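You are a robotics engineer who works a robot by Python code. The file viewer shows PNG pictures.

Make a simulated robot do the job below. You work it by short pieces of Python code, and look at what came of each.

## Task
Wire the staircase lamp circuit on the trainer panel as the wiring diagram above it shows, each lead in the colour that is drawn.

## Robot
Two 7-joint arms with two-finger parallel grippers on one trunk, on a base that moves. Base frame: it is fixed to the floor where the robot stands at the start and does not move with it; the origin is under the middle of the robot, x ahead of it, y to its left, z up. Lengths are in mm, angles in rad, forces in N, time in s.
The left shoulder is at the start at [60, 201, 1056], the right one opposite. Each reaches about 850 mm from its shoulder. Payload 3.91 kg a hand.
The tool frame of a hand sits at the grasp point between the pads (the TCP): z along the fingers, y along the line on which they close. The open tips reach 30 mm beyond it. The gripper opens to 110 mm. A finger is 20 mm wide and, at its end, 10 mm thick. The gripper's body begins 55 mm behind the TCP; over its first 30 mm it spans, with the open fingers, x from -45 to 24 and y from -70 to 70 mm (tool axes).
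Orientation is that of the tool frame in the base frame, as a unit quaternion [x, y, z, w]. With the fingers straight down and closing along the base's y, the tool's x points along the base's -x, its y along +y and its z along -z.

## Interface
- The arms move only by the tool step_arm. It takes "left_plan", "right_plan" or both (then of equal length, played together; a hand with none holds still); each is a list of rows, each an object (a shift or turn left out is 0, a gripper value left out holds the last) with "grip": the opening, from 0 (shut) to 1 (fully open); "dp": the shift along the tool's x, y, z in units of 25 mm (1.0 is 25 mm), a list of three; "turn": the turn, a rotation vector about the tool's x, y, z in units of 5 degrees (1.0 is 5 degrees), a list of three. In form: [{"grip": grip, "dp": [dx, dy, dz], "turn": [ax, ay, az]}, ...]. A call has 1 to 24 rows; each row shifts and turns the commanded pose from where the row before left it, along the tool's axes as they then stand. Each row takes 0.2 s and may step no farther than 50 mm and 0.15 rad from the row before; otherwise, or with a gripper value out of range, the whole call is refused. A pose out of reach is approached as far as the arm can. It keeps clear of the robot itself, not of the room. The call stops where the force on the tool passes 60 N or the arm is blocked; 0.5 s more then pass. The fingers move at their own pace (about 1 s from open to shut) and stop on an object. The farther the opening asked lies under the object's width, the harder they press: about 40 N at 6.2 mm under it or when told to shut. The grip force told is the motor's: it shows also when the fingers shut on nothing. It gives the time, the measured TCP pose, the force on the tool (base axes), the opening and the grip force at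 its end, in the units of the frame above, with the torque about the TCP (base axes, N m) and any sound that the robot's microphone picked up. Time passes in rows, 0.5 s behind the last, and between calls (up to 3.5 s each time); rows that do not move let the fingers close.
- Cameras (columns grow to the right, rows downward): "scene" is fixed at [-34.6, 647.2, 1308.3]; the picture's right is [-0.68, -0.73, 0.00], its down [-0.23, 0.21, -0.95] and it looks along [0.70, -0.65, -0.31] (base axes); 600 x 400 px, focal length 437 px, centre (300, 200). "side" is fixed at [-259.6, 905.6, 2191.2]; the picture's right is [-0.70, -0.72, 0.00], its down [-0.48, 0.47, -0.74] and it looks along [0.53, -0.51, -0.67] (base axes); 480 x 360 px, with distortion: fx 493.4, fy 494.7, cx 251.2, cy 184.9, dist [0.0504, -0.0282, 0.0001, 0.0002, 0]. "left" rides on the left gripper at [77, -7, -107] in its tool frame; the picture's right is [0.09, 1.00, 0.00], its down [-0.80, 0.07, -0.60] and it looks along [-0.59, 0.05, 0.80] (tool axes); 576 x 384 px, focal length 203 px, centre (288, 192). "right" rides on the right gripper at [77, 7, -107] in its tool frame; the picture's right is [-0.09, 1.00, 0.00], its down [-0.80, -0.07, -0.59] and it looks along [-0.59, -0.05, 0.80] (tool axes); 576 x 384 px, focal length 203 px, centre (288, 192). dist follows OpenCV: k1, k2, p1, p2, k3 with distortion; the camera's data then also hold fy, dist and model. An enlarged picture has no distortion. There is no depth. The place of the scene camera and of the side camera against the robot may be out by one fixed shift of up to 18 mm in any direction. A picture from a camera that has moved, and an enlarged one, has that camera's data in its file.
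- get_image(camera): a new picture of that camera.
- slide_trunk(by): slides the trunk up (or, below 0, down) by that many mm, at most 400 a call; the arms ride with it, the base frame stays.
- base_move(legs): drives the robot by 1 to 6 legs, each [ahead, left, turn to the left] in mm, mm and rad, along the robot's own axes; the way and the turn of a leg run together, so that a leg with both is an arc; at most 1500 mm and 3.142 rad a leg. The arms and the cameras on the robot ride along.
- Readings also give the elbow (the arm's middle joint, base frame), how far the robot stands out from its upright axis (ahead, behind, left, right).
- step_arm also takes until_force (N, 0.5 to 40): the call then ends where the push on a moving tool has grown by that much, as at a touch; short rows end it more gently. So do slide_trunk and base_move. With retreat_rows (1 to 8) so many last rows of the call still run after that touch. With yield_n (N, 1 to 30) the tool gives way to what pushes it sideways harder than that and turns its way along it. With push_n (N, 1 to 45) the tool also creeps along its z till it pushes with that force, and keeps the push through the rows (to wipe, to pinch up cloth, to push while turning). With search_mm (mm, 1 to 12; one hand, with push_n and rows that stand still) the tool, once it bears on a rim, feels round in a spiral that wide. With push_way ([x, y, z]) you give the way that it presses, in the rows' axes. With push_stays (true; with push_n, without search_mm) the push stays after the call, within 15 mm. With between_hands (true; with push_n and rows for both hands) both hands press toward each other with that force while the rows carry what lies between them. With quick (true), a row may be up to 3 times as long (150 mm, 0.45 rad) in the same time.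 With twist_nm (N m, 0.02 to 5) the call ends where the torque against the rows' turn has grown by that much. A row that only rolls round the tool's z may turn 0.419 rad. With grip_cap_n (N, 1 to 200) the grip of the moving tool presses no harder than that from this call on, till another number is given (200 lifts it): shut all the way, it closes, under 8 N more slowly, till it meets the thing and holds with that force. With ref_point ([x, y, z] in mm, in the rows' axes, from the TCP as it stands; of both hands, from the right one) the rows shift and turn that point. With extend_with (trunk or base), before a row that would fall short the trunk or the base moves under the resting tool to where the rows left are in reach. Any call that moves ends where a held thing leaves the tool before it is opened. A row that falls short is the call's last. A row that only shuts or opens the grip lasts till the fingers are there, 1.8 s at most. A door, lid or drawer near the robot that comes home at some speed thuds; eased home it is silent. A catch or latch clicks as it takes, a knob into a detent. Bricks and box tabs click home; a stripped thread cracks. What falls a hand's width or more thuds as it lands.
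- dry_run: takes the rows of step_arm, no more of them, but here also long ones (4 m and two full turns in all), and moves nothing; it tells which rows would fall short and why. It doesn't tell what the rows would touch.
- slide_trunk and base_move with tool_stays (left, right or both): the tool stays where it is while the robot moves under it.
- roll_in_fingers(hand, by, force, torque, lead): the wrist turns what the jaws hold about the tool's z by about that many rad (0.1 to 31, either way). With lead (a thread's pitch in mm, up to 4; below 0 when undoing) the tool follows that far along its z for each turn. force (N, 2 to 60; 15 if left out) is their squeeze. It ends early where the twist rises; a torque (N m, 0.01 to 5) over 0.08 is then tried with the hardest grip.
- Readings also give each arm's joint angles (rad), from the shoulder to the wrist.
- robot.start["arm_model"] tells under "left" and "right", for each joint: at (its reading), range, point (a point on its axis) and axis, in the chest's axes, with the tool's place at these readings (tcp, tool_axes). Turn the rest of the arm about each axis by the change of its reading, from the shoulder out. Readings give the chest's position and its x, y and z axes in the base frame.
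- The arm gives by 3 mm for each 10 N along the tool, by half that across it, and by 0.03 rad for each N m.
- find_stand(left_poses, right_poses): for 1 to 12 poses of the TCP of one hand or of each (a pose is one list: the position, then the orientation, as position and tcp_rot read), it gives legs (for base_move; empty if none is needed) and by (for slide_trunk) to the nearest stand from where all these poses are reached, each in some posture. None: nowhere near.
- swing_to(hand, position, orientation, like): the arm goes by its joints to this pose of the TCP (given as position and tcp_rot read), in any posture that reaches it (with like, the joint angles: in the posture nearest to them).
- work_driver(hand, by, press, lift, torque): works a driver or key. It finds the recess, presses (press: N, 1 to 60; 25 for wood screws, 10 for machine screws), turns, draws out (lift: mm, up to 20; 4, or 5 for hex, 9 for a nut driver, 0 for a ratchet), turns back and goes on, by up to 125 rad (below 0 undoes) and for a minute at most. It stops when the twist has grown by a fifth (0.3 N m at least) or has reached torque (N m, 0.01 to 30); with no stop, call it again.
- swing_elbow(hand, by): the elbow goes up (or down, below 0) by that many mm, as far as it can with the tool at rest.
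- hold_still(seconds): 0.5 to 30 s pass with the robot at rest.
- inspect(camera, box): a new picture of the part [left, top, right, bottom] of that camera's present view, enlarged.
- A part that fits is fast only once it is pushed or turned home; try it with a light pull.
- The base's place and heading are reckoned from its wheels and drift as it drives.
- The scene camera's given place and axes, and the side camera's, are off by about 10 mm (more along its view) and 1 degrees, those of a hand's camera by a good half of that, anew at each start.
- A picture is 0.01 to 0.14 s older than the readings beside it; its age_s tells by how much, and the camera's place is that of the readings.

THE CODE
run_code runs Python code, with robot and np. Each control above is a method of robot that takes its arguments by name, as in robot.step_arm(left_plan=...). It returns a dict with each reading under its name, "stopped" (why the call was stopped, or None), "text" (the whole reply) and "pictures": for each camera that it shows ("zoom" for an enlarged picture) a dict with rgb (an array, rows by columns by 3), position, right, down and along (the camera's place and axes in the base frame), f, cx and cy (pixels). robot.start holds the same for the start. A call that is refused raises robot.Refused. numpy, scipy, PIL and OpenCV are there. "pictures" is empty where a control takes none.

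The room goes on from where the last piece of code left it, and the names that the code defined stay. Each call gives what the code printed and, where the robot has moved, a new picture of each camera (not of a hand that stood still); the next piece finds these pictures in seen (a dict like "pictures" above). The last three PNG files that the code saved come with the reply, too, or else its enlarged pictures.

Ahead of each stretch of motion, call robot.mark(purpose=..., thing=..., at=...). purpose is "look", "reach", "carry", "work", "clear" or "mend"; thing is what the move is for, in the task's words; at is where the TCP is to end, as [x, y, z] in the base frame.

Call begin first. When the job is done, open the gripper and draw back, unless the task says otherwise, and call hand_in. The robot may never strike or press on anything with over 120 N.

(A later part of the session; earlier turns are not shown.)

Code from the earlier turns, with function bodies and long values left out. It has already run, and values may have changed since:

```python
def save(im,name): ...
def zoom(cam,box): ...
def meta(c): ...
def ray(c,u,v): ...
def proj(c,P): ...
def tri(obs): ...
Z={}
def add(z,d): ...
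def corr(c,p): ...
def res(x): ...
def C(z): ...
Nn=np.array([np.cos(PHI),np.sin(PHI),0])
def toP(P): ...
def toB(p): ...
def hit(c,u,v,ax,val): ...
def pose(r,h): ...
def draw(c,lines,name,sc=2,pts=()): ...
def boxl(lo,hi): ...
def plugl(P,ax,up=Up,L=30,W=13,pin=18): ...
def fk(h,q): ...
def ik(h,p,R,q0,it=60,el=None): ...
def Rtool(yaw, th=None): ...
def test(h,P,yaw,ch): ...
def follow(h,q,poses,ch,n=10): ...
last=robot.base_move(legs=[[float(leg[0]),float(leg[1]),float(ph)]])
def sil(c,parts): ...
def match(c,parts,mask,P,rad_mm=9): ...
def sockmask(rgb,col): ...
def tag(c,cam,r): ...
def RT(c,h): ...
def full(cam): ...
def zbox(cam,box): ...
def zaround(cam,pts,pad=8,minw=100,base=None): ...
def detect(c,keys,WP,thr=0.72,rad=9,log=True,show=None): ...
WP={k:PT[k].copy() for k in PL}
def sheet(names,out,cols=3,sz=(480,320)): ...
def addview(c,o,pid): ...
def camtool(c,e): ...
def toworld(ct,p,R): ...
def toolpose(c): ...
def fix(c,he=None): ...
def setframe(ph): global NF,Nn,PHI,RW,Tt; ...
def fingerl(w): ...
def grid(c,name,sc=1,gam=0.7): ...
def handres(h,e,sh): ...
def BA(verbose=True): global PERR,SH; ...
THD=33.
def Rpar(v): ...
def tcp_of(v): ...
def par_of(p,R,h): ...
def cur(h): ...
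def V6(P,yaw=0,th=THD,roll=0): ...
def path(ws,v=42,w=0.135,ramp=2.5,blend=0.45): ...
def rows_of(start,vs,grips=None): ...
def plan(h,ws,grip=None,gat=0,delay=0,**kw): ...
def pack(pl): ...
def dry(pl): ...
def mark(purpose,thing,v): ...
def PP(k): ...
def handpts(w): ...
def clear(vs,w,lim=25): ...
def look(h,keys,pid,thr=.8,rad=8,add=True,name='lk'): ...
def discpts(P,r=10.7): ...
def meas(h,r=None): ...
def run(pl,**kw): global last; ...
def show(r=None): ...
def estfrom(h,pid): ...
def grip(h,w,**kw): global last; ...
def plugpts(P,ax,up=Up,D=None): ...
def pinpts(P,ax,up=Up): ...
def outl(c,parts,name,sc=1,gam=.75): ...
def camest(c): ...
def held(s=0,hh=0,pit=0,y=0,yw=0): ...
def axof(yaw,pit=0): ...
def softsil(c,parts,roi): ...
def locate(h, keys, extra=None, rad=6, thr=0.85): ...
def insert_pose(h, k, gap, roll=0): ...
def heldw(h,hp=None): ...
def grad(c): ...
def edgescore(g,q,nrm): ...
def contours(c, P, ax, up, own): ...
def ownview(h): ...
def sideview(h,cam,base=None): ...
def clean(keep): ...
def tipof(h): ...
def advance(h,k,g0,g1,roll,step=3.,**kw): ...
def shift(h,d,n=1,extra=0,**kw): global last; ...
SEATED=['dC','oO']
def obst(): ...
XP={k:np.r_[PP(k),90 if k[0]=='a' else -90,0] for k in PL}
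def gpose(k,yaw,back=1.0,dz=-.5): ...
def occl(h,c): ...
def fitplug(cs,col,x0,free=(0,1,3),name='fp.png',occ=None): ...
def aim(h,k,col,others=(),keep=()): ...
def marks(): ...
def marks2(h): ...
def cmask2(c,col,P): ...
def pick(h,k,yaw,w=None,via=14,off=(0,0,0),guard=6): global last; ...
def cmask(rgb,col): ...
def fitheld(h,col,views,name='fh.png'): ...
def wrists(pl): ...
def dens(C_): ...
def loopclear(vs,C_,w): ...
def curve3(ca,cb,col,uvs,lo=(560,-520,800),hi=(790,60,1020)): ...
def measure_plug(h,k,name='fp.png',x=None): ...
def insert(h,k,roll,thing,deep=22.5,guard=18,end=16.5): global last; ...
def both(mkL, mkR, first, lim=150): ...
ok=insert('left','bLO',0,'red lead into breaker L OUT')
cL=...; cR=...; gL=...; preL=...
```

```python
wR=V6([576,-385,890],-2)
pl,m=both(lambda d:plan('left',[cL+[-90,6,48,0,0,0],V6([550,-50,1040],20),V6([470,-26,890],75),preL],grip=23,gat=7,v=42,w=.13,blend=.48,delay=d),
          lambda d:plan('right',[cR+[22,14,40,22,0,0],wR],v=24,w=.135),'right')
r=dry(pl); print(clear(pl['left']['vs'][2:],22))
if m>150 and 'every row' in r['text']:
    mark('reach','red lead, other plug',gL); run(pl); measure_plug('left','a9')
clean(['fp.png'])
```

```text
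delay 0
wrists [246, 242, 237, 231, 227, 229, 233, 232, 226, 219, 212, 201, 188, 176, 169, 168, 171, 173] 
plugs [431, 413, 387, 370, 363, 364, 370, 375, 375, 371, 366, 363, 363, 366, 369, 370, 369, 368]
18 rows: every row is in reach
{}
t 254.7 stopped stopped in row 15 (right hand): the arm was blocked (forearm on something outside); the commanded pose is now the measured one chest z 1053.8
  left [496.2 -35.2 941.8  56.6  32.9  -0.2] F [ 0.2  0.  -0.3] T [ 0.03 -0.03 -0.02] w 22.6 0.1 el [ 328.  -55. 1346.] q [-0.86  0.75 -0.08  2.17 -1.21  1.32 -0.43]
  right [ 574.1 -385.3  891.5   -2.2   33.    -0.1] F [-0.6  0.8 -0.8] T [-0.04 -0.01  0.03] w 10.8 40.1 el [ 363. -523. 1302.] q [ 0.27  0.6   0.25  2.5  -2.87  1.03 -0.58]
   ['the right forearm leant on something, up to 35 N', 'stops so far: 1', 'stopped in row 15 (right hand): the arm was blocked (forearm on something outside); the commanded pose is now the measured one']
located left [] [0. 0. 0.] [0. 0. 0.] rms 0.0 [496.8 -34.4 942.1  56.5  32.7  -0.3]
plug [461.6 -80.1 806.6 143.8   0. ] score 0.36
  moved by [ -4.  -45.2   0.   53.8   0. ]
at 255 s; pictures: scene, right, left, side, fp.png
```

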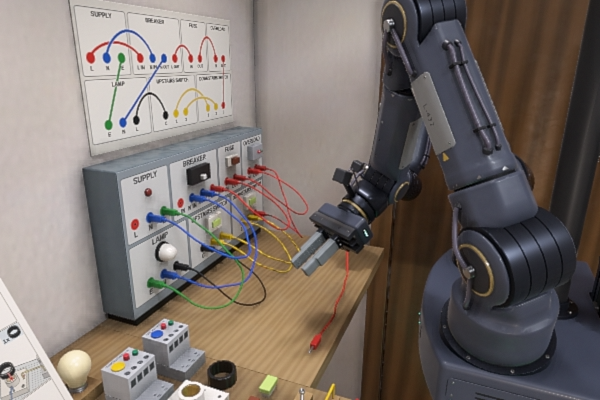

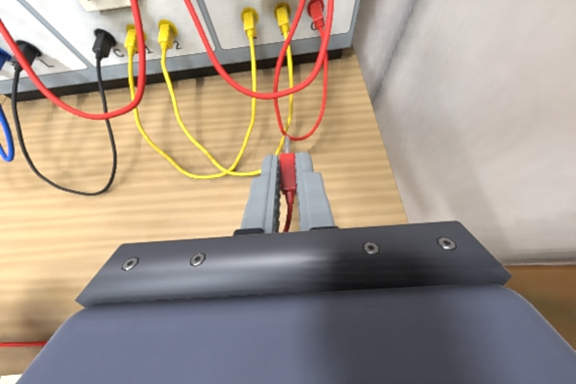

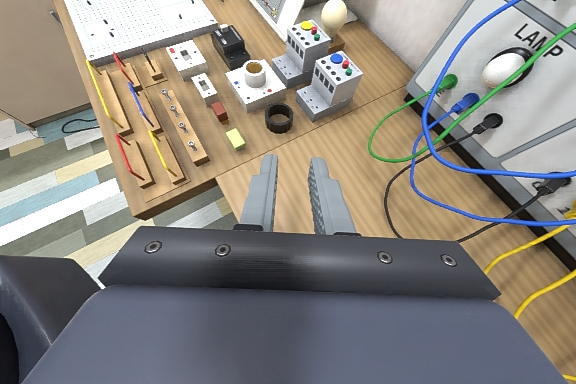

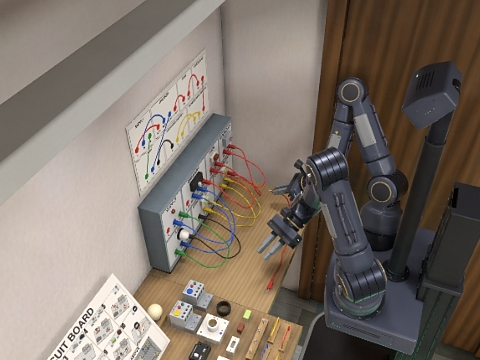

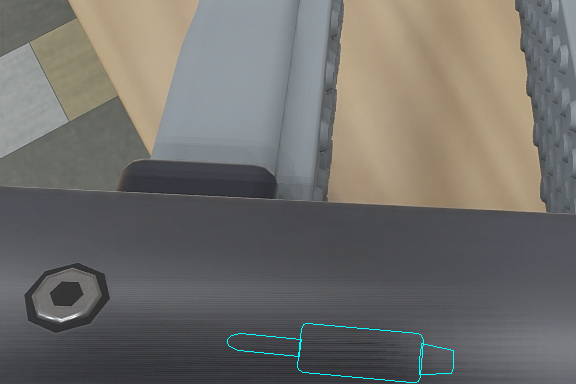

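```python
XP['a9']=np.r_[PP('a9'),90,0]
Z['d']=zbox('side',[290,50,430,155]); save(Z['d']['rgb'],'z1.png')
Z['s']=zbox('scene',[280,235,410,360]); save(Z['s']['rgb'],'z2.png'); clean(['z1.png','z2.png'])
def simarm(h,vs):
    ch=np.array(last['chest position']); A=np.array(last['chest axes']).T; q=np.array(last[h+'_joint angles']); o=[]
    p0,R0_,_,_=fk(h,q); pm,Rm=meas(h); dp=p0-A.T@(pm-ch); dR=R0_@(A.T@Rm).T
    for v_ in vs:
        p,R=tcp_of(v_); q,e,pts=ik(h,A.T@(p-ch)+dp,dR@A.T@R,q); o.append((np.round(toP(A@pts[3]+ch)).tolist(),round(float(q[4]),2),round(float(q[5]),2)))
    return o
cR=cur('right'); print(cR,simarm('right',[cR]))
for d in ([0,0,0,-15,0,0],[0,0,0,0,0,-20],[0,25,0,-10,0,-12],[15,30,20,-12,0,-12]):
    print(d,simarm('right',[cR+np.array(d)*s for s in (.1,.25,.5,.75,1)]))
```

```text
[ 574.1041 -385.3051  891.4814   -2.2169   32.979    -0.12  ] [([362.0, -523.0, 1299.0], -2.87, 1.03)]
[0, 0, 0, -15, 0, 0] [([366.0, -520.0, 1298.0], -2.82, 1.05), ([371.0, -515.0, 1297.0], -2.76, 1.09), ([379.0, -506.0, 1295.0], -2.66, 1.14), ([387.0, -497.0, 1293.0], -2.56, 1.19), ([394.0, -489.0, 1291.0], -2.46, 1.24)]
[0, 0, 0, 0, 0, -20] [([366.0, -518.0, 1299.0], -2.83, 1.05), ([371.0, -511.0, 1299.0], -2.78, 1.08), ([380.0, -498.0, 1298.0], -2.7, 1.14), ([389.0, -485.0, 1297.0], -2.63, 1.19), ([398.0, -472.0, 1294.0], -2.56, 1.25)]
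[0, 25, 0, -10, 0, -12] [([368.0, -516.0, 1298.0], -2.81, 1.06), ([377.0, -506.0, 1297.0], -2.72, 1.11), ([390.0, -488.0, 1294.0], -2.57, 1.19), ([402.0, -469.0, 1292.0], -2.44, 1.25), ([411.0, -451.0, 1288.0], -2.32, 1.31)]
[15, 30, 20, -12, 0, -12] [([367.0, -515.0, 1300.0], -2.79, 1.06), ([373.0, -503.0, 1301.0], -2.68, 1.09), ([382.0, -484.0, 1303.0], -2.51, 1.15), ([389.0, -465.0, 1304.0], -2.35, 1.2), ([395.0, -447.0, 1304.0], -2.2, 1.25)]
at 255 s; pictures: z1.png, z2.png
```

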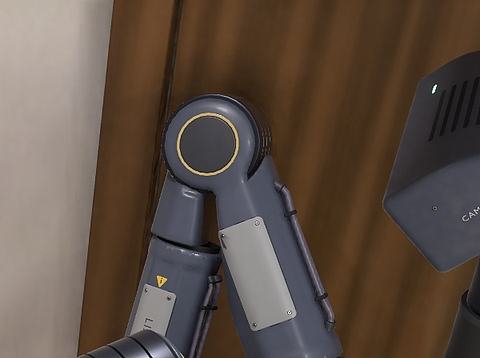

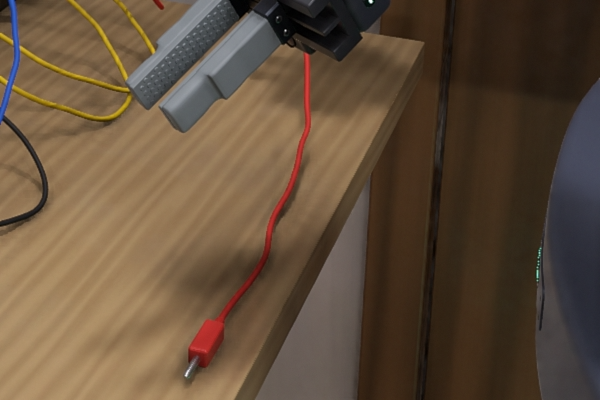

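```python
wR=V6([580,-372,932],-9,THD,-7)
pR=plan('right',[wR],v=12,w=.05,ramp=1.5); print(simarm('right',pR['vs']))
wl=tcp_of(V6(preL[:3],89)); wr=tcp_of(wR); print(np.linalg.norm(wl[0]-205*wl[1][:,2]-wr[0]+205*wr[1][:,2])); wrists({'right':pR})
mark('mend','right elbow off the door',wR); run({'right':pR})
```

```text
[([361.0, -519.0, 1302.0], -2.82, 1.03), ([357.0, -506.0, 1311.0], -2.69, 1.04), ([352.0, -495.0, 1320.0], -2.55, 1.05), ([348.0, -485.0, 1327.0], -2.42, 1.06), ([346.0, -482.0, 1329.0], -2.37, 1.07)]
153.15522347591354
wrists [185, 168, 152, 137, 132] 
plugs [361, 357, 353, 349, 348]
t 256.2 stopped None chest z 1054.3
  left [497.9 -35.5 941.8  56.5  32.8  -0.1] F [-0.1  0.3  0.8] T [0.01 0.04 0.  ] w 22.6 0.0 el [ 330.  -56. 1347.] q [-0.86  0.75 -0.08  2.17 -1.21  1.32 -0.43]
  right [ 580.7 -371.9  932.3   -9.1   33.2   -6.9] F [ 0.7  0.3 -1.1] T [ 0.01  0.02 -0.03] w 10.8 40.1 el [ 346. -482. 1332.] q [ 0.01  0.52  0.29  2.46 -2.37  1.07 -0.78]
   ['the right forearm leant on something, up to 8 N', 'stops so far: 1']
at 256 s; pictures: scene, right, side
```

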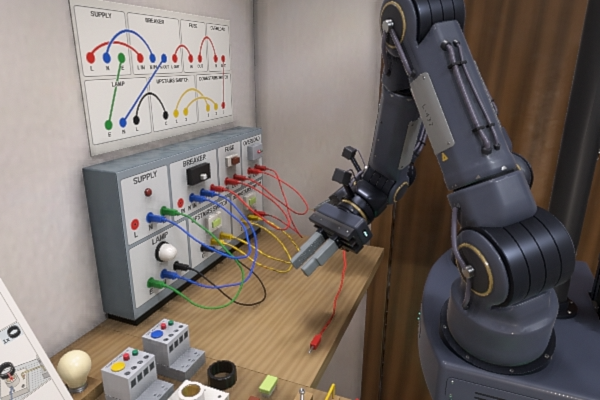

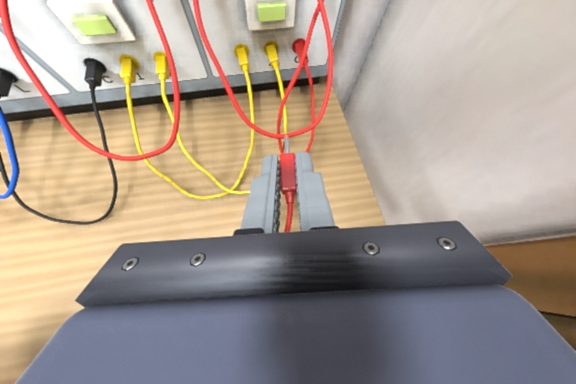

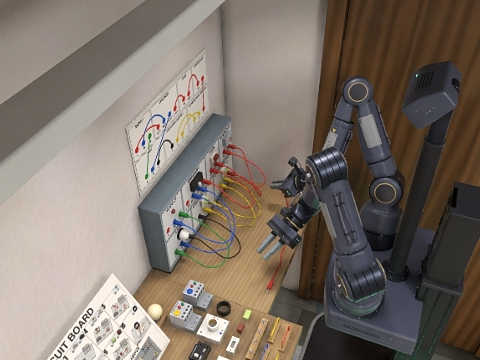

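```python
c=fix(zaround('scene',[WP['a9']],25)); XP['a9']=fitplug([c],'red',XP['a9'],name='z.png')
gL=gpose('a9',88); preL=gL+[0,2,27,0,0,0]; cL=cur('left')
pl={'left':plan('left',[V6([485,-18,875],66),preL],v=20,w=.11,blend=.45)}
m=wrists(pl); r=dry(pl); print(simarm('left',pl['left']['vs'])[::3])
if m>=130 and 'every row' in r['text']:
    mark('reach','red lead, other plug',gL); run(pl)
    if not last['stopped']: measure_plug('left','a9')
clean(['fp.png','z.png'])
```

```text
plug [465.8 -30.7 806.6  89.3   0. ] score 0.92
wrists [132, 132, 134, 138, 141, 144, 150, 156, 158] 
plugs [349, 352, 358, 365, 370, 372, 373, 374, 374]
9 rows: every row is in reach
[([333.0, -59.0, 1345.0], -1.2, 1.32), ([367.0, -92.0, 1312.0], -1.17, 1.27), ([404.0, -116.0, 1267.0], -0.95, 1.32)]
t 258.4 stopped None chest z 1054.3
  left [466.  -31.9 833.3  88.   32.7   0.2] F [-0.2  0.2  0.7] T [-0.02 -0.01  0.02] w 22.6 0.1 el [ 414. -118. 1256.] q [-0.72  1.14 -0.11  1.89 -0.89  1.34 -0.17]
  right [ 580.7 -371.8  932.5   -9.1   33.2   -6.9] F [ 0.8 -0.  -1.1] T [-0.02  0.01 -0.01] w 10.8 39.9 el [ 345. -485. 1330.] q [ 0.01  0.52  0.29  2.46 -2.37  1.07 -0.78]
   ['stops so far: 1']
located left [] [0. 0. 0.] [0. 0. 0.] rms 0.0 [466.3 -30.5 833.4  87.9  32.6   0.2]
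plug [465.8 -31.2 806.6  89.8   0. ] score 0.98
  moved by [ 0.  -0.5  0.   0.5  0. ]
at 258 s; pictures: scene, left, side, z.png, fp.png
```

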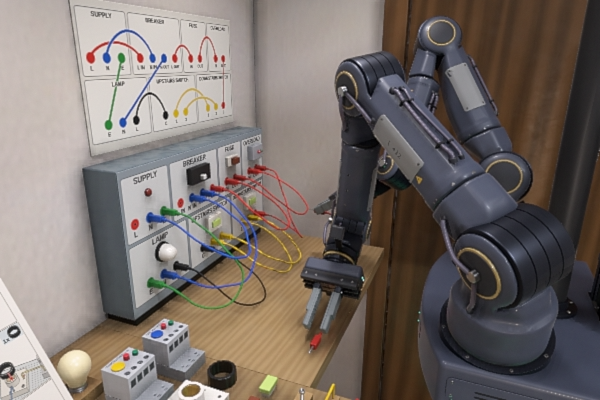

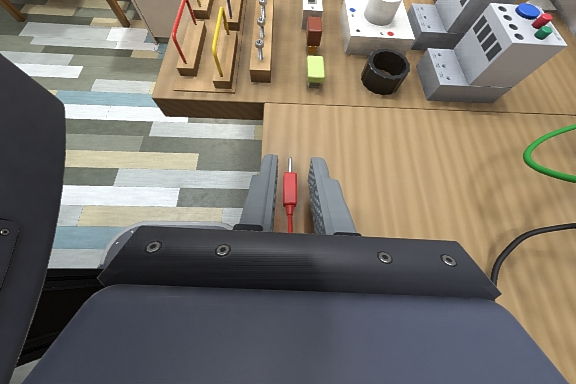

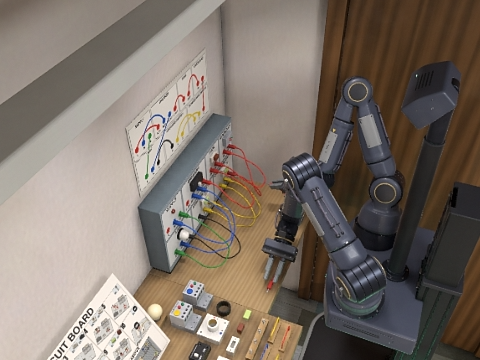

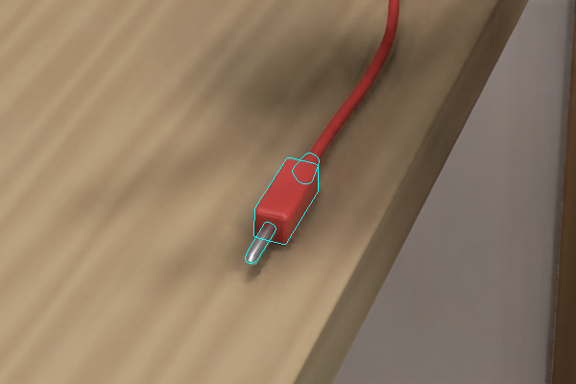

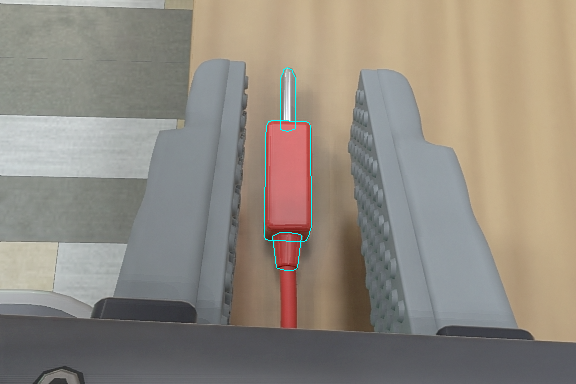

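```python
if pick('left','a9',88):
    cR=cur('right'); cL=cur('left'); iL=insert_pose('left','sL',9,10)
    pl={'left':plan('left',[cL+[45,-4,45,-32,0,0],V6([570,-10,990],14,THD,4),iL+[-75,-2,30,1,0,-1],iL+[-22,0,2,0,0,0],iL],v=28,w=.135,blend=.45),
        'right':plan('right',[V6([578,-335,1020],-10,THD,-7),V6([615,-205,1045],-5,THD,-3)],v=19,w=.1,blend=.45,delay=3)}
    m=wrists(pl); r=dry(pl); se=simarm('right',pl['right']['vs']); print(clear(pl['left']['vs'],11),se[::3],simarm('left',pl['left']['vs'])[::4])
    if m>148 and 'every row' in r['text'] and min(e[0][1] for e in se)>-492 and min(e[1] for e in se)>-2.7:
        mark('carry','red lead to supply L',insert_pose('left','sL',-18,10)); run(pl)
        if not last['stopped']: aim('left','sL','red',['scene'])
```

```text
clear {'bench': (1.3, 3)}
t 260.7 stopped None chest z 1054.3
  left [465.3 -34.1 804.1  87.8  33.4  -0. ] F [ 0.1 -0.9 -0.5] T [-0.01 -0.03  0.01] w 10.7 39.8 el [ 420. -128. 1232.] q [-0.7   1.22 -0.11  1.86 -0.9   1.29 -0.13]
  right [ 580.8 -371.8  932.4   -8.9   33.2   -6.9] F [ 0.   0.5 -1. ] T [ 0.01 -0.03  0.  ] w 10.8 39.9 el [ 349. -482. 1329.] q [ 0.01  0.52  0.29  2.46 -2.37  1.07 -0.78]
   ['stops so far: 1']
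located left [] [0. 0. 0.] [0. 0. 0.] rms 0.0 [465.7 -33.4 804.2  87.8  33.3  -0.1]
left held [1.  2.  0.3 0.  0.4] score 21.46 tip [467.3   0.6 806.2] axis [ 0.046  0.999 -0.   ]
wrists [172, 165, 157, 153, 155, 160, 167, 174, 180, 186, 191, 195, 197, 200, 204, 211, 223, 233, 236] 
plugs [378, 374, 366, 359, 352, 345, 338, 330, 317, 304, 290, 278, 269, 261, 255, 256, 265, 273, 276]
19 rows: every row is in reach
{'bench': (1.6, 0), 'plug_sN': (16.1, 18)} [([347.0, -483.0, 1329.0], -2.37, 1.07), ([343.0, -482.0, 1332.0], -2.35, 1.06), ([300.0, -478.0, 1355.0], -2.09, 1.0), ([287.0, -469.0, 1362.0], -1.85, 1.01), ([312.0, -449.0, 1357.0], -1.78, 1.07), ([335.0, -427.0, 1351.0], -1.74, 1.1)] [([419.0, -131.0, 1238.0], -0.92, 1.29), ([380.0, -120.0, 1287.0], -1.29, 1.17), ([312.0, -13.0, 1364.0], -1.78, 1.01), ([261.0, 77.0, 1379.0], -2.08, 0.61), ([326.0, 60.0, 1358.0], -2.28, 0.35)]
t 265.5 stopped None chest z 1054.2
  left [ 757.1   32.4 1004.     0.7   33.2    9.7] F [ 0.2 -0.2 -0.1] T [-0.04 -0.    0.03] w 10.6 40.3 el [ 343.   57. 1349.] q [-0.4   0.55 -0.38  1.84 -2.25  0.33 -1.09]
  right [ 615.8 -204.  1044.1   -5.2   33.2   -3.4] F [0.4 0.6 0.2] T [-0.01 -0.02  0.02] w 10.8 40.2 el [ 336. -425. 1349.] q [-0.36  0.52  0.49  2.05 -1.74  1.11 -1.22]
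   ['stops so far: 1']
located left ['sL', 'bLI'] [-0.7 -0.  -0. ] [ 0.2  0.2 -0.7] rms 0.3 [ 756.8   32.6 1004.5    0.8   33.1    9.6]
left held [ 1.7  0.7  0.6 -0.   0.1] score 23.97 tip [ 791.5   32.9 1005.4] axis [1.    0.011 0.007]
  tip-socket sL [-6.7  4.4  0.3]
at 266 s; pictures: scene, right, left, side, fh.png
```

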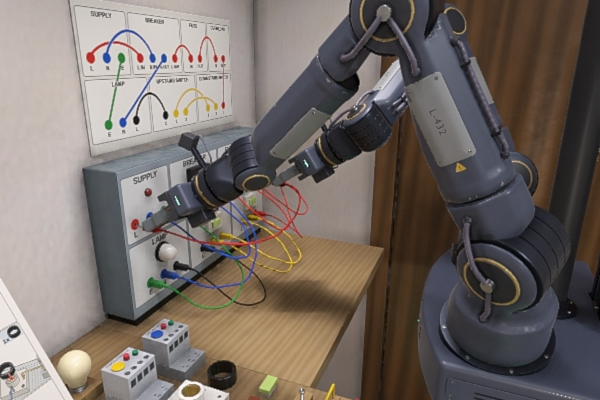

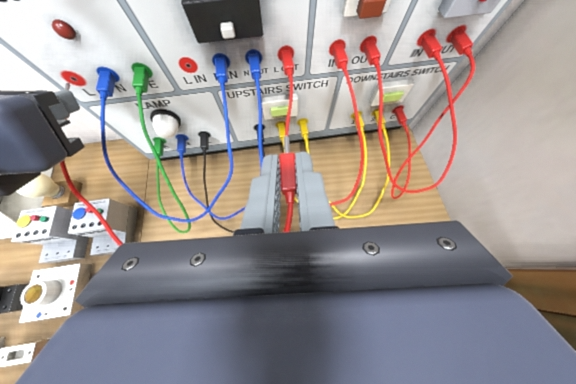

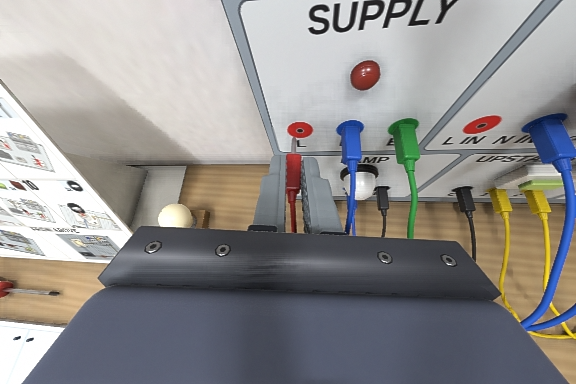

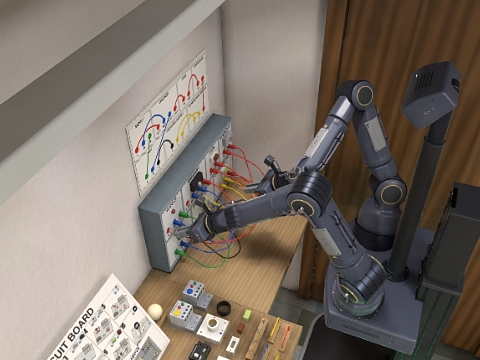

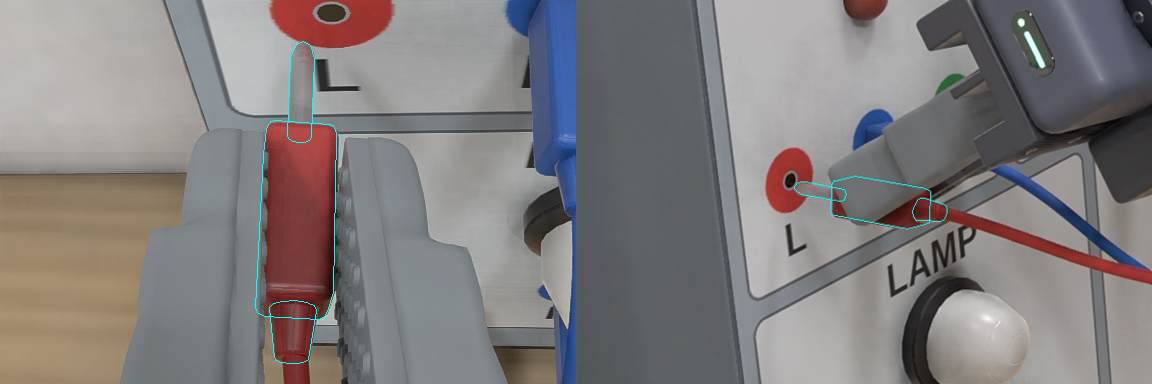

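```python
ok=insert('left','sL',10,'red lead into supply L')
if ok:
    cL=cur('left'); endL=V6([590,75,1075],18,THD,10); iR=insert_pose('right','bLI',9,0)
    def mk(): return {'left':plan('left',[cL+[-85,6,48,0,0,0],endL],grip=110,gat=4,v=32,blend=.45),'right':plan('right',[iR+[-62,-12,24,-1,0,0],iR+[-22,0,1,0,0,0],iR],v=22,delay=4)}
    pl=mk(); m=wrists(pl); r=dry(pl); print(clear(pl['left']['vs'][4:],110),clear(pl['right']['vs'],11),simarm('right',pl['right']['vs'])[::4],simarm('left',pl['left']['vs'])[::3])
    if m>150 and 'every row' in r['text']:
        mark('clear','red lead',endL); grip('left',21)
        pl=mk(); mark('carry','red lead to breaker L IN',insert_pose('right','bLI',-18,0)); run(pl)
        if not last['stopped']: aim('right','bLI','red',['left'])
```

```text
t 268.1 stopped None chest z 1053.8
  left [ 780.7   27.4 1004.2   -0.    33.3   10.3] F [4.9 1.6 1.9] T [ 0.05 -0.2   0.02] w 10.6 40.6 el [ 358.   46. 1342.] q [-0.41  0.61 -0.4   1.75 -2.2   0.28 -1.14]
  right [ 617.  -203.3 1044.    -5.2   33.2   -3.4] F [ 0.2  0.4 -0.2] T [0.   0.   0.03] w 10.8 40.4 el [ 338. -423. 1350.] q [-0.35  0.53  0.49  2.05 -1.74  1.11 -1.21]
   ['heard: snap', 'stops so far: 1']
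  tip-socket [17.3 -1.2 -0.1] OK
wrists [244, 233, 218, 204, 190, 173, 159, 153, 151, 151, 155, 167, 181, 191, 194] 
plugs [282, 273, 261, 254, 249, 246, 244, 243, 237, 231, 229, 235, 245, 253, 256]
15 rows: every row is in reach
{} {'plug_bNI': (17.5, 14), 'brk': (23.6, 14)} [([340.0, -423.0, 1349.0], -1.74, 1.11), ([342.0, -422.0, 1347.0], -1.75, 1.11), ([386.0, -390.0, 1322.0], -1.79, 1.05), ([429.0, -360.0, 1282.0], -1.85, 0.96)] [([352.0, 49.0, 1344.0], -2.2, 0.28), ([277.0, 69.0, 1375.0], -2.03, 0.34), ([205.0, 116.0, 1379.0], -1.73, 0.69)]
t 269.7 stopped None chest z 1053.8
  left [ 780.9   26.8 1004.4    0.1   33.3   10.2] F [0.2 0.2 0. ] T [ 0.07 -0.01  0.01] w 20.7 0.1 el [ 359.   46. 1342.] q [-0.42  0.61 -0.41  1.75 -2.19  0.28 -1.14]
  right [ 616.1 -203.8 1043.3   -5.2   33.2   -3.4] F [-0.5  0.4 -0.4] T [ 0.01  0.04 -0.01] w 10.8 39.9 el [ 338. -423. 1350.] q [-0.36  0.53  0.49  2.05 -1.74  1.11 -1.21]
   ['stops so far: 1']
t 273.8 stopped None chest z 1054.6
  left [ 589.7   75.  1076.5   17.9   33.7    9.9] F [-1.2  0.1  0.1] T [-0.02  0.01  0.  ] w 109.7 0.1 el [ 187.  132. 1376.] q [-0.83  0.03 -0.5   2.25 -1.65  0.82 -1.52]
  right [ 755.4 -106.1 1005.1    0.7   33.6   -0.1] F [ 1.1 -0.6  0.3] T [-0.01 -0.01 -0.03] w 10.6 39.7 el [ 435. -356. 1278.] q [-0.36  0.94  0.43  1.49 -1.84  0.93 -1.41]
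   ['stops so far: 1']
located right ['bLI'] [0.7 0.  0.5] [ 0.1 -0.2  0. ] rms 0.35 [ 756.2 -105.2 1005.4    0.5   33.6    0. ]
located left ['bLI'] [-0.1  0.3 -0.4] [0.2 0.6 0.2] rms 0.22 [ 589.4   75.7 1076.2   17.9   33.5   10. ]
right held [ 0.8 -0.4  2.1 -0.   0.4] score 25.21 tip [ 790.  -105.1 1005.8] axis [1.    0.002 0.027]
  tip-socket bLI [-8.3  1.5  0.7]
at 274 s; pictures: scene, right, left, side, fh.png
```

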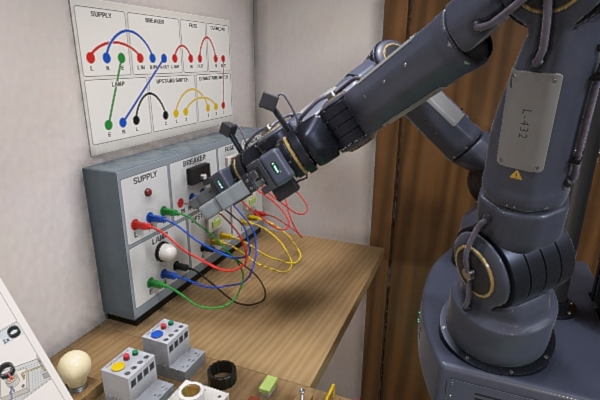

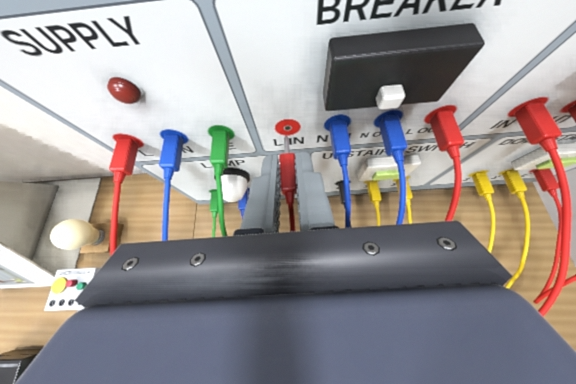

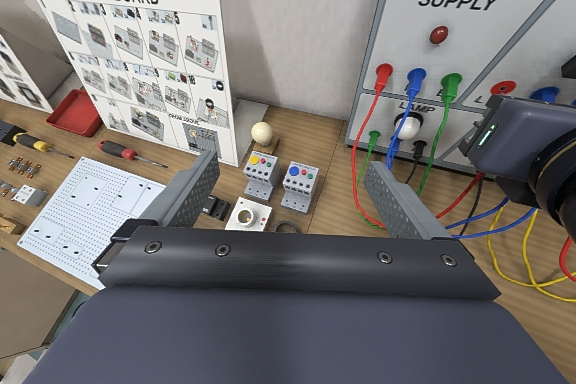

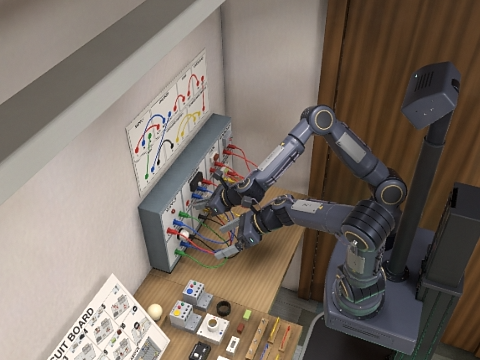

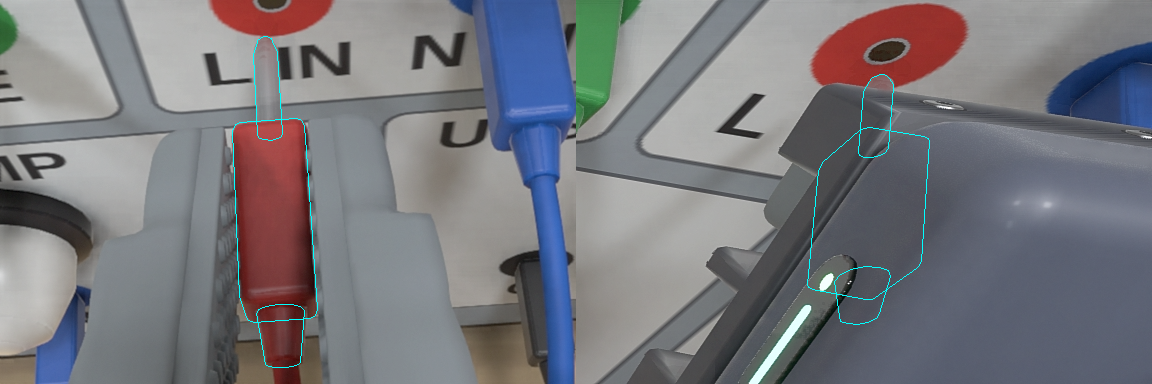

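```python
ok=insert('right','bLI',0,'red lead into breaker L IN')
if ok:
    cR=cur('right'); endR=V6([595,-235,1085],-10,THD,-4)
    def mk(): return {'right':plan('right',[cR+[-85,-8,48,0,0,0],endR],grip=110,gat=4,v=32,blend=.45)}
    pl=mk(); m=wrists(pl); r=dry(pl); se=simarm('right',pl['right']['vs']); print(clear(pl['right']['vs'][4:],110),se[::2])
    if m>150 and 'every row' in r['text'] and min(e[0][1] for e in se)>-480:
        mark('clear','red lead',endR); grip('right',21); run(mk())
print(sorted(SEATED),len(SEATED))
```

```text
t 276.4 stopped None chest z 1053.0
  left [ 589.7   76.1 1075.1   18.    33.7    9.9] F [-0.1  0.3 -0.6] T [-0.02 -0.    0.01] w 109.7 0.0 el [ 187.  132. 1376.] q [-0.83  0.03 -0.5   2.25 -1.65  0.81 -1.52]
  right [ 782.  -108.6 1005.5    0.4   35.2   -0.1] F [ 2.1 -0.8  0.1] T [-0.03 -0.05 -0.02] w 10.6 39.9 el [ 440. -352. 1267.] q [-0.35  0.97  0.43  1.37 -1.77  0.9  -1.54]
   ['heard: snap', 'stops so far: 1']
  tip-socket [17.5 -2.  -0.1] OK
wrists [213, 197, 173, 156, 150, 153, 162, 176, 185, 188] 
plugs [271, 259, 240, 232, 236, 250, 270, 292, 306, 311]
10 rows: every row is in reach
{} [([439.0, -357.0, 1269.0], -1.77, 0.91), ([413.0, -371.0, 1297.0], -1.74, 0.96), ([377.0, -395.0, 1327.0], -1.69, 1.04), ([337.0, -421.0, 1349.0], -1.64, 1.11), ([300.0, -443.0, 1362.0], -1.58, 1.16)]
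['bLI', 'bLO', 'bNI', 'bNO', 'd1', 'd2', 'dC', 'fI', 'fO', 'lE', 'lL', 'lN', 'oI', 'oO', 'sE', 'sL', 'sN', 'u1', 'u2', 'uC'] 20
at 276 s; pictures: scene, right, side
```

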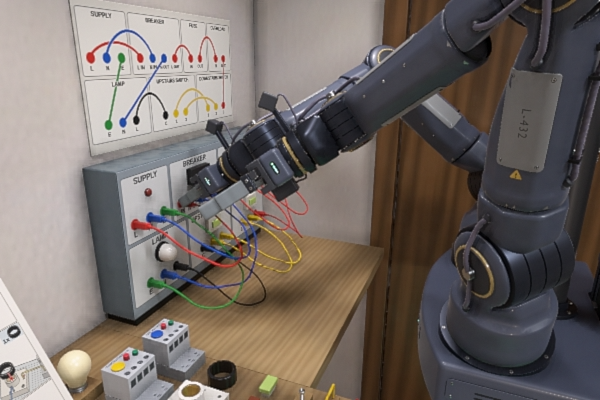

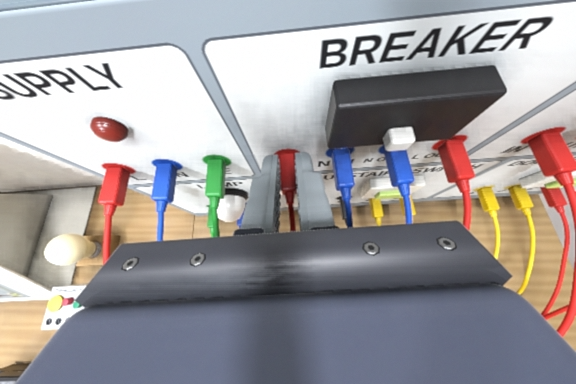

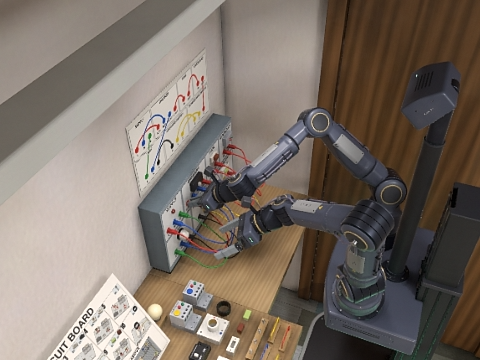

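```python
endR=V6([600,-265,1085],-6,THD,-2)
def mk(): return {'right':plan('right',[cR+[-80,-14,46,0,0,0],endR],grip=110,gat=4,v=32,blend=.45)}
pl=mk(); m=wrists(pl); r=dry(pl); se=simarm('right',pl['right']['vs']); print(clear(pl['right']['vs'][4:],110),se[::2],se[-1])
if m>150 and 'every row' in r['text'] and min(e[0][1] for e in se)>-480:
    mark('clear','red lead',endR); grip('right',21); run(mk())
    a=zbox('scene',[110,150,320,320]); b_=zbox('right',[60,0,480,235]); c_=zbox('side',[150,135,300,280])
```

```text
wrists [213, 200, 179, 166, 164, 172, 185, 201, 220, 232, 236] 
plugs [272, 261, 245, 240, 246, 259, 278, 299, 322, 336, 341]
11 rows: every row is in reach
{} [([439.0, -357.0, 1269.0], -1.77, 0.91), ([414.0, -373.0, 1296.0], -1.74, 0.95), ([378.0, -401.0, 1326.0], -1.71, 1.0), ([337.0, -433.0, 1347.0], -1.68, 1.0), ([286.0, -462.0, 1363.0], -1.64, 0.98), ([263.0, -472.0, 1367.0], -1.62, 0.96)] ([263.0, -472.0, 1367.0], -1.62, 0.96)
t 277.1 stopped None chest z 1053.3
  left [ 588.3   75.2 1076.9   17.9   33.7    9.9] F [-0.1  0.   0.1] T [-0.05 -0.02 -0.01] w 109.7 0.1 el [ 187.  132. 1376.] q [-0.83  0.03 -0.5   2.25 -1.65  0.82 -1.52]
  right [ 780.6 -106.4 1005.6    0.6   35.2   -0.1] F [-0.3  0.7 -0.5] T [-0.01 -0.02  0.  ] w 20.6 0.1 el [ 440. -357. 1267.] q [-0.35  0.97  0.43  1.38 -1.77  0.9  -1.54]
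   ['stops so far: 1']
t 280.1 stopped None chest z 1053.8
  left [ 588.6   74.6 1076.9   17.9   33.7    9.9] F [ 1.5 -1.1  0. ] T [0.   0.01 0.  ] w 109.7 0.1 el [ 187.  131. 1372.] q [-0.83  0.04 -0.51  2.25 -1.65  0.81 -1.52]
  right [ 599.4 -266.3 1086.2   -6.2   33.3   -1.8] F [-1.1 -0.7 -0.4] T [0.04 0.01 0.02] w 109.9 0.0 el [ 259. -472. 1370.] q [-0.24  0.25  0.5   2.14 -1.62  0.95 -1.36]
   ['stops so far: 1']
at 280 s; pictures: scene, right, side, 784_zoom.png, 785_zoom.png, 786_zoom.png
```

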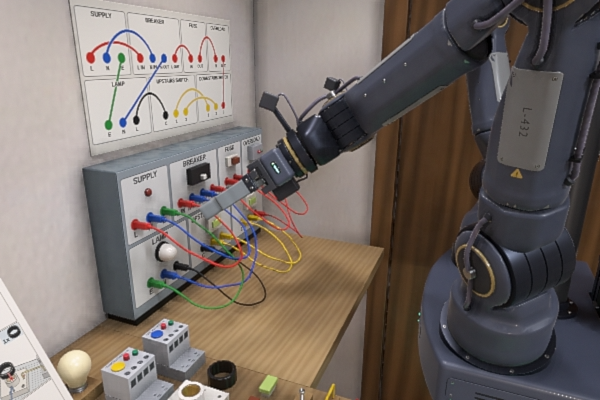

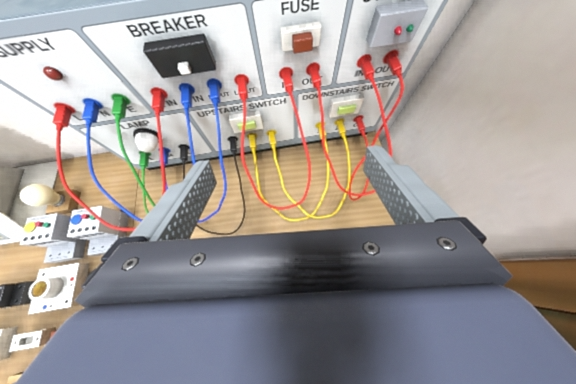

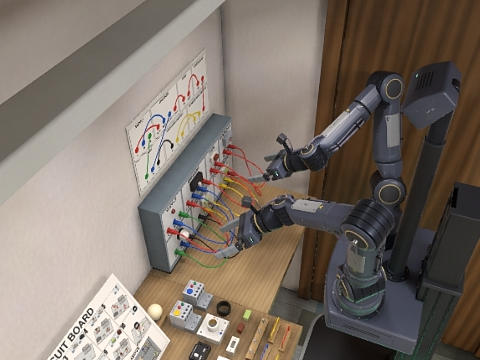

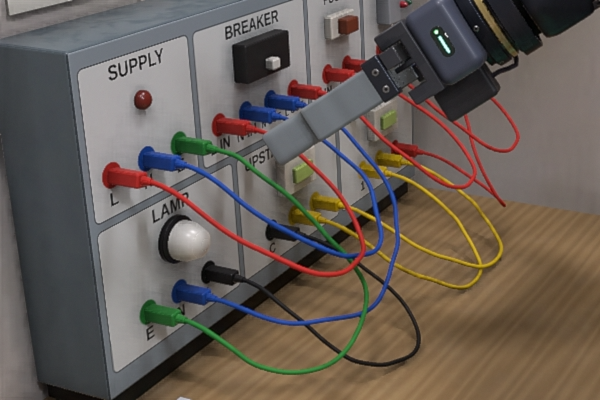

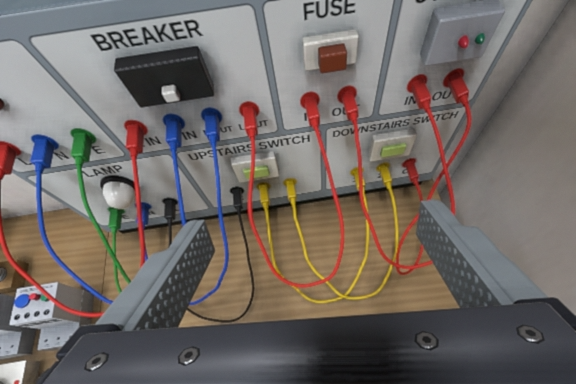

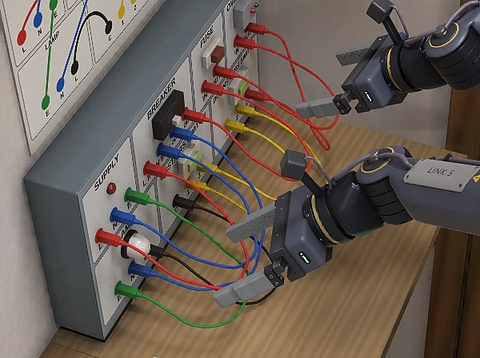

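```python
names=[]
bs={cam:full(cam) for cam in ('right','left','scene')}
for cam,g in [('scene',['sL','sN','sE']),('scene',['lE','lN','lL']),('right',['bLI','bNI','bNO','bLO']),('right',['fI','fO','oI','oO']),('right',['uC','u1','u2']),('right',['d1','d2','dC'])]:
    c=zaround(cam,[WP[k]-Nn*s for k in g for s in (0,45)],10,96,base=bs[cam]); c=fix(c)
    parts=[]
    for k in g: parts+=plugpts(WP[k]-Nn*15,Nn)[:1]
    outl(c,parts,'v%d.png'%len(names)); names.append('v%d.png'%len(names))
sheet(names,'final.png',3,(576,384))
d=zbox('scene',[75,15,235,135]); save(d['rgb'],'diag.png')
d=zbox('left',[150,40,330,260]); save(d['rgb'],'side.png'); clean(['final.png','diag.png','side.png'])
```

```text
at 280 s; pictures: final.png, diag.png, side.png
```

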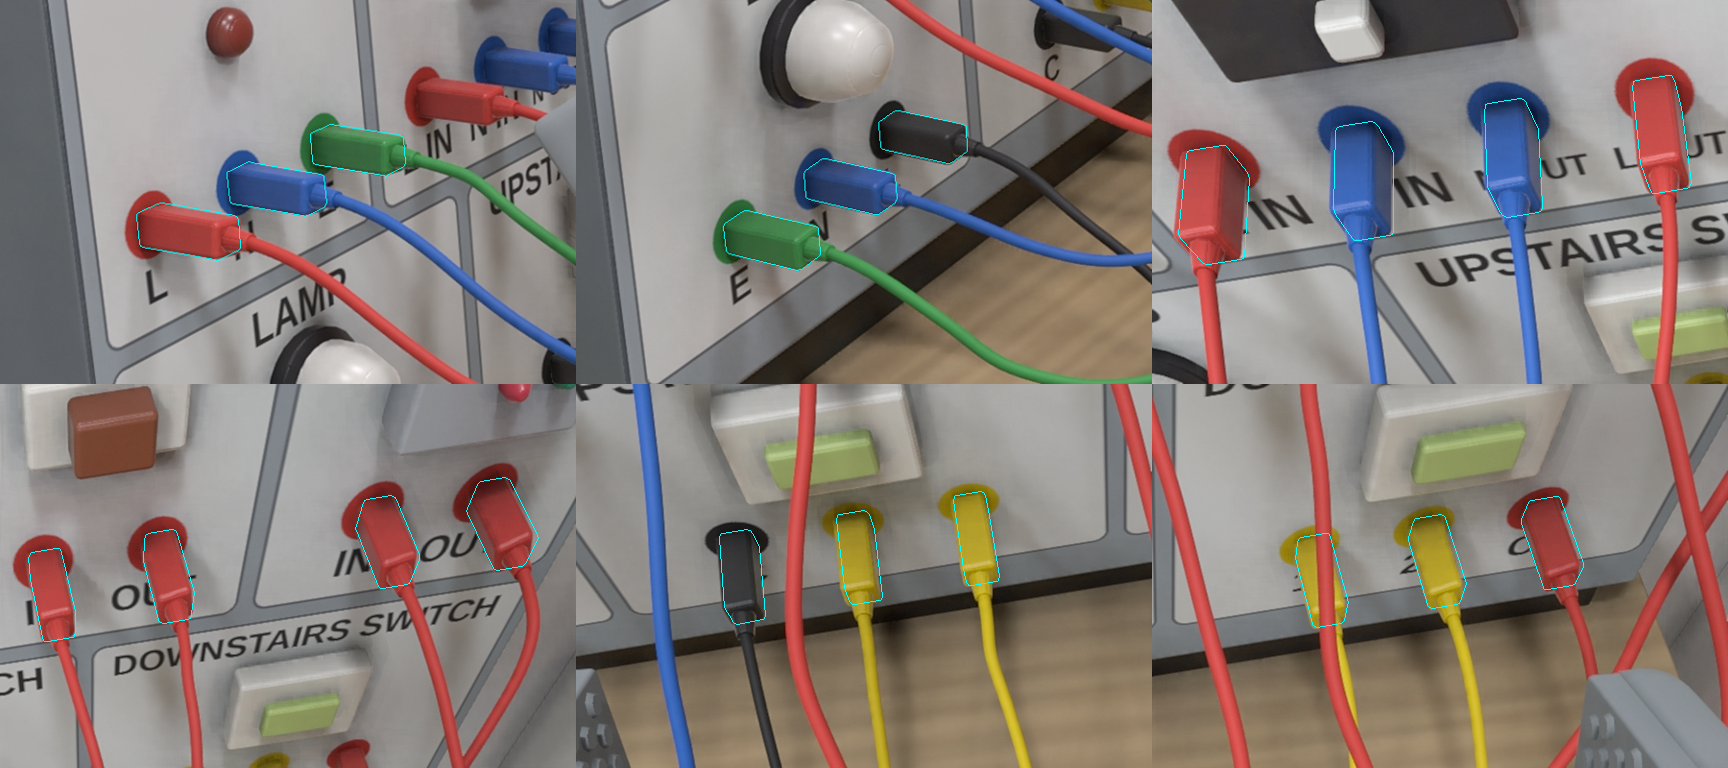

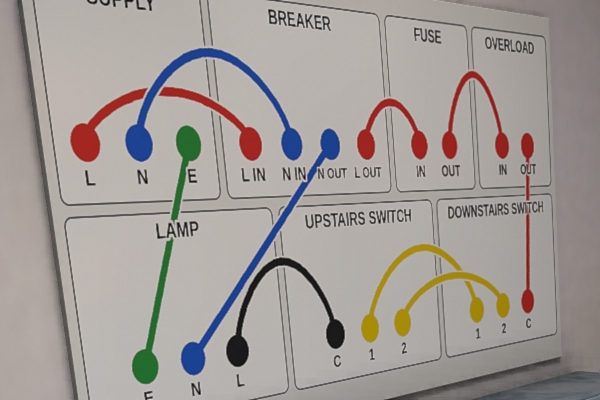

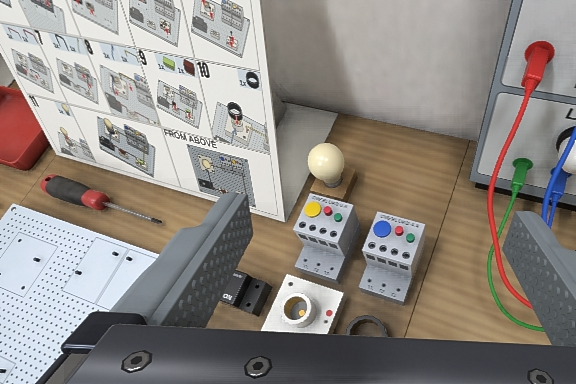

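Request:
hand_in()

```text
Handed in.
```

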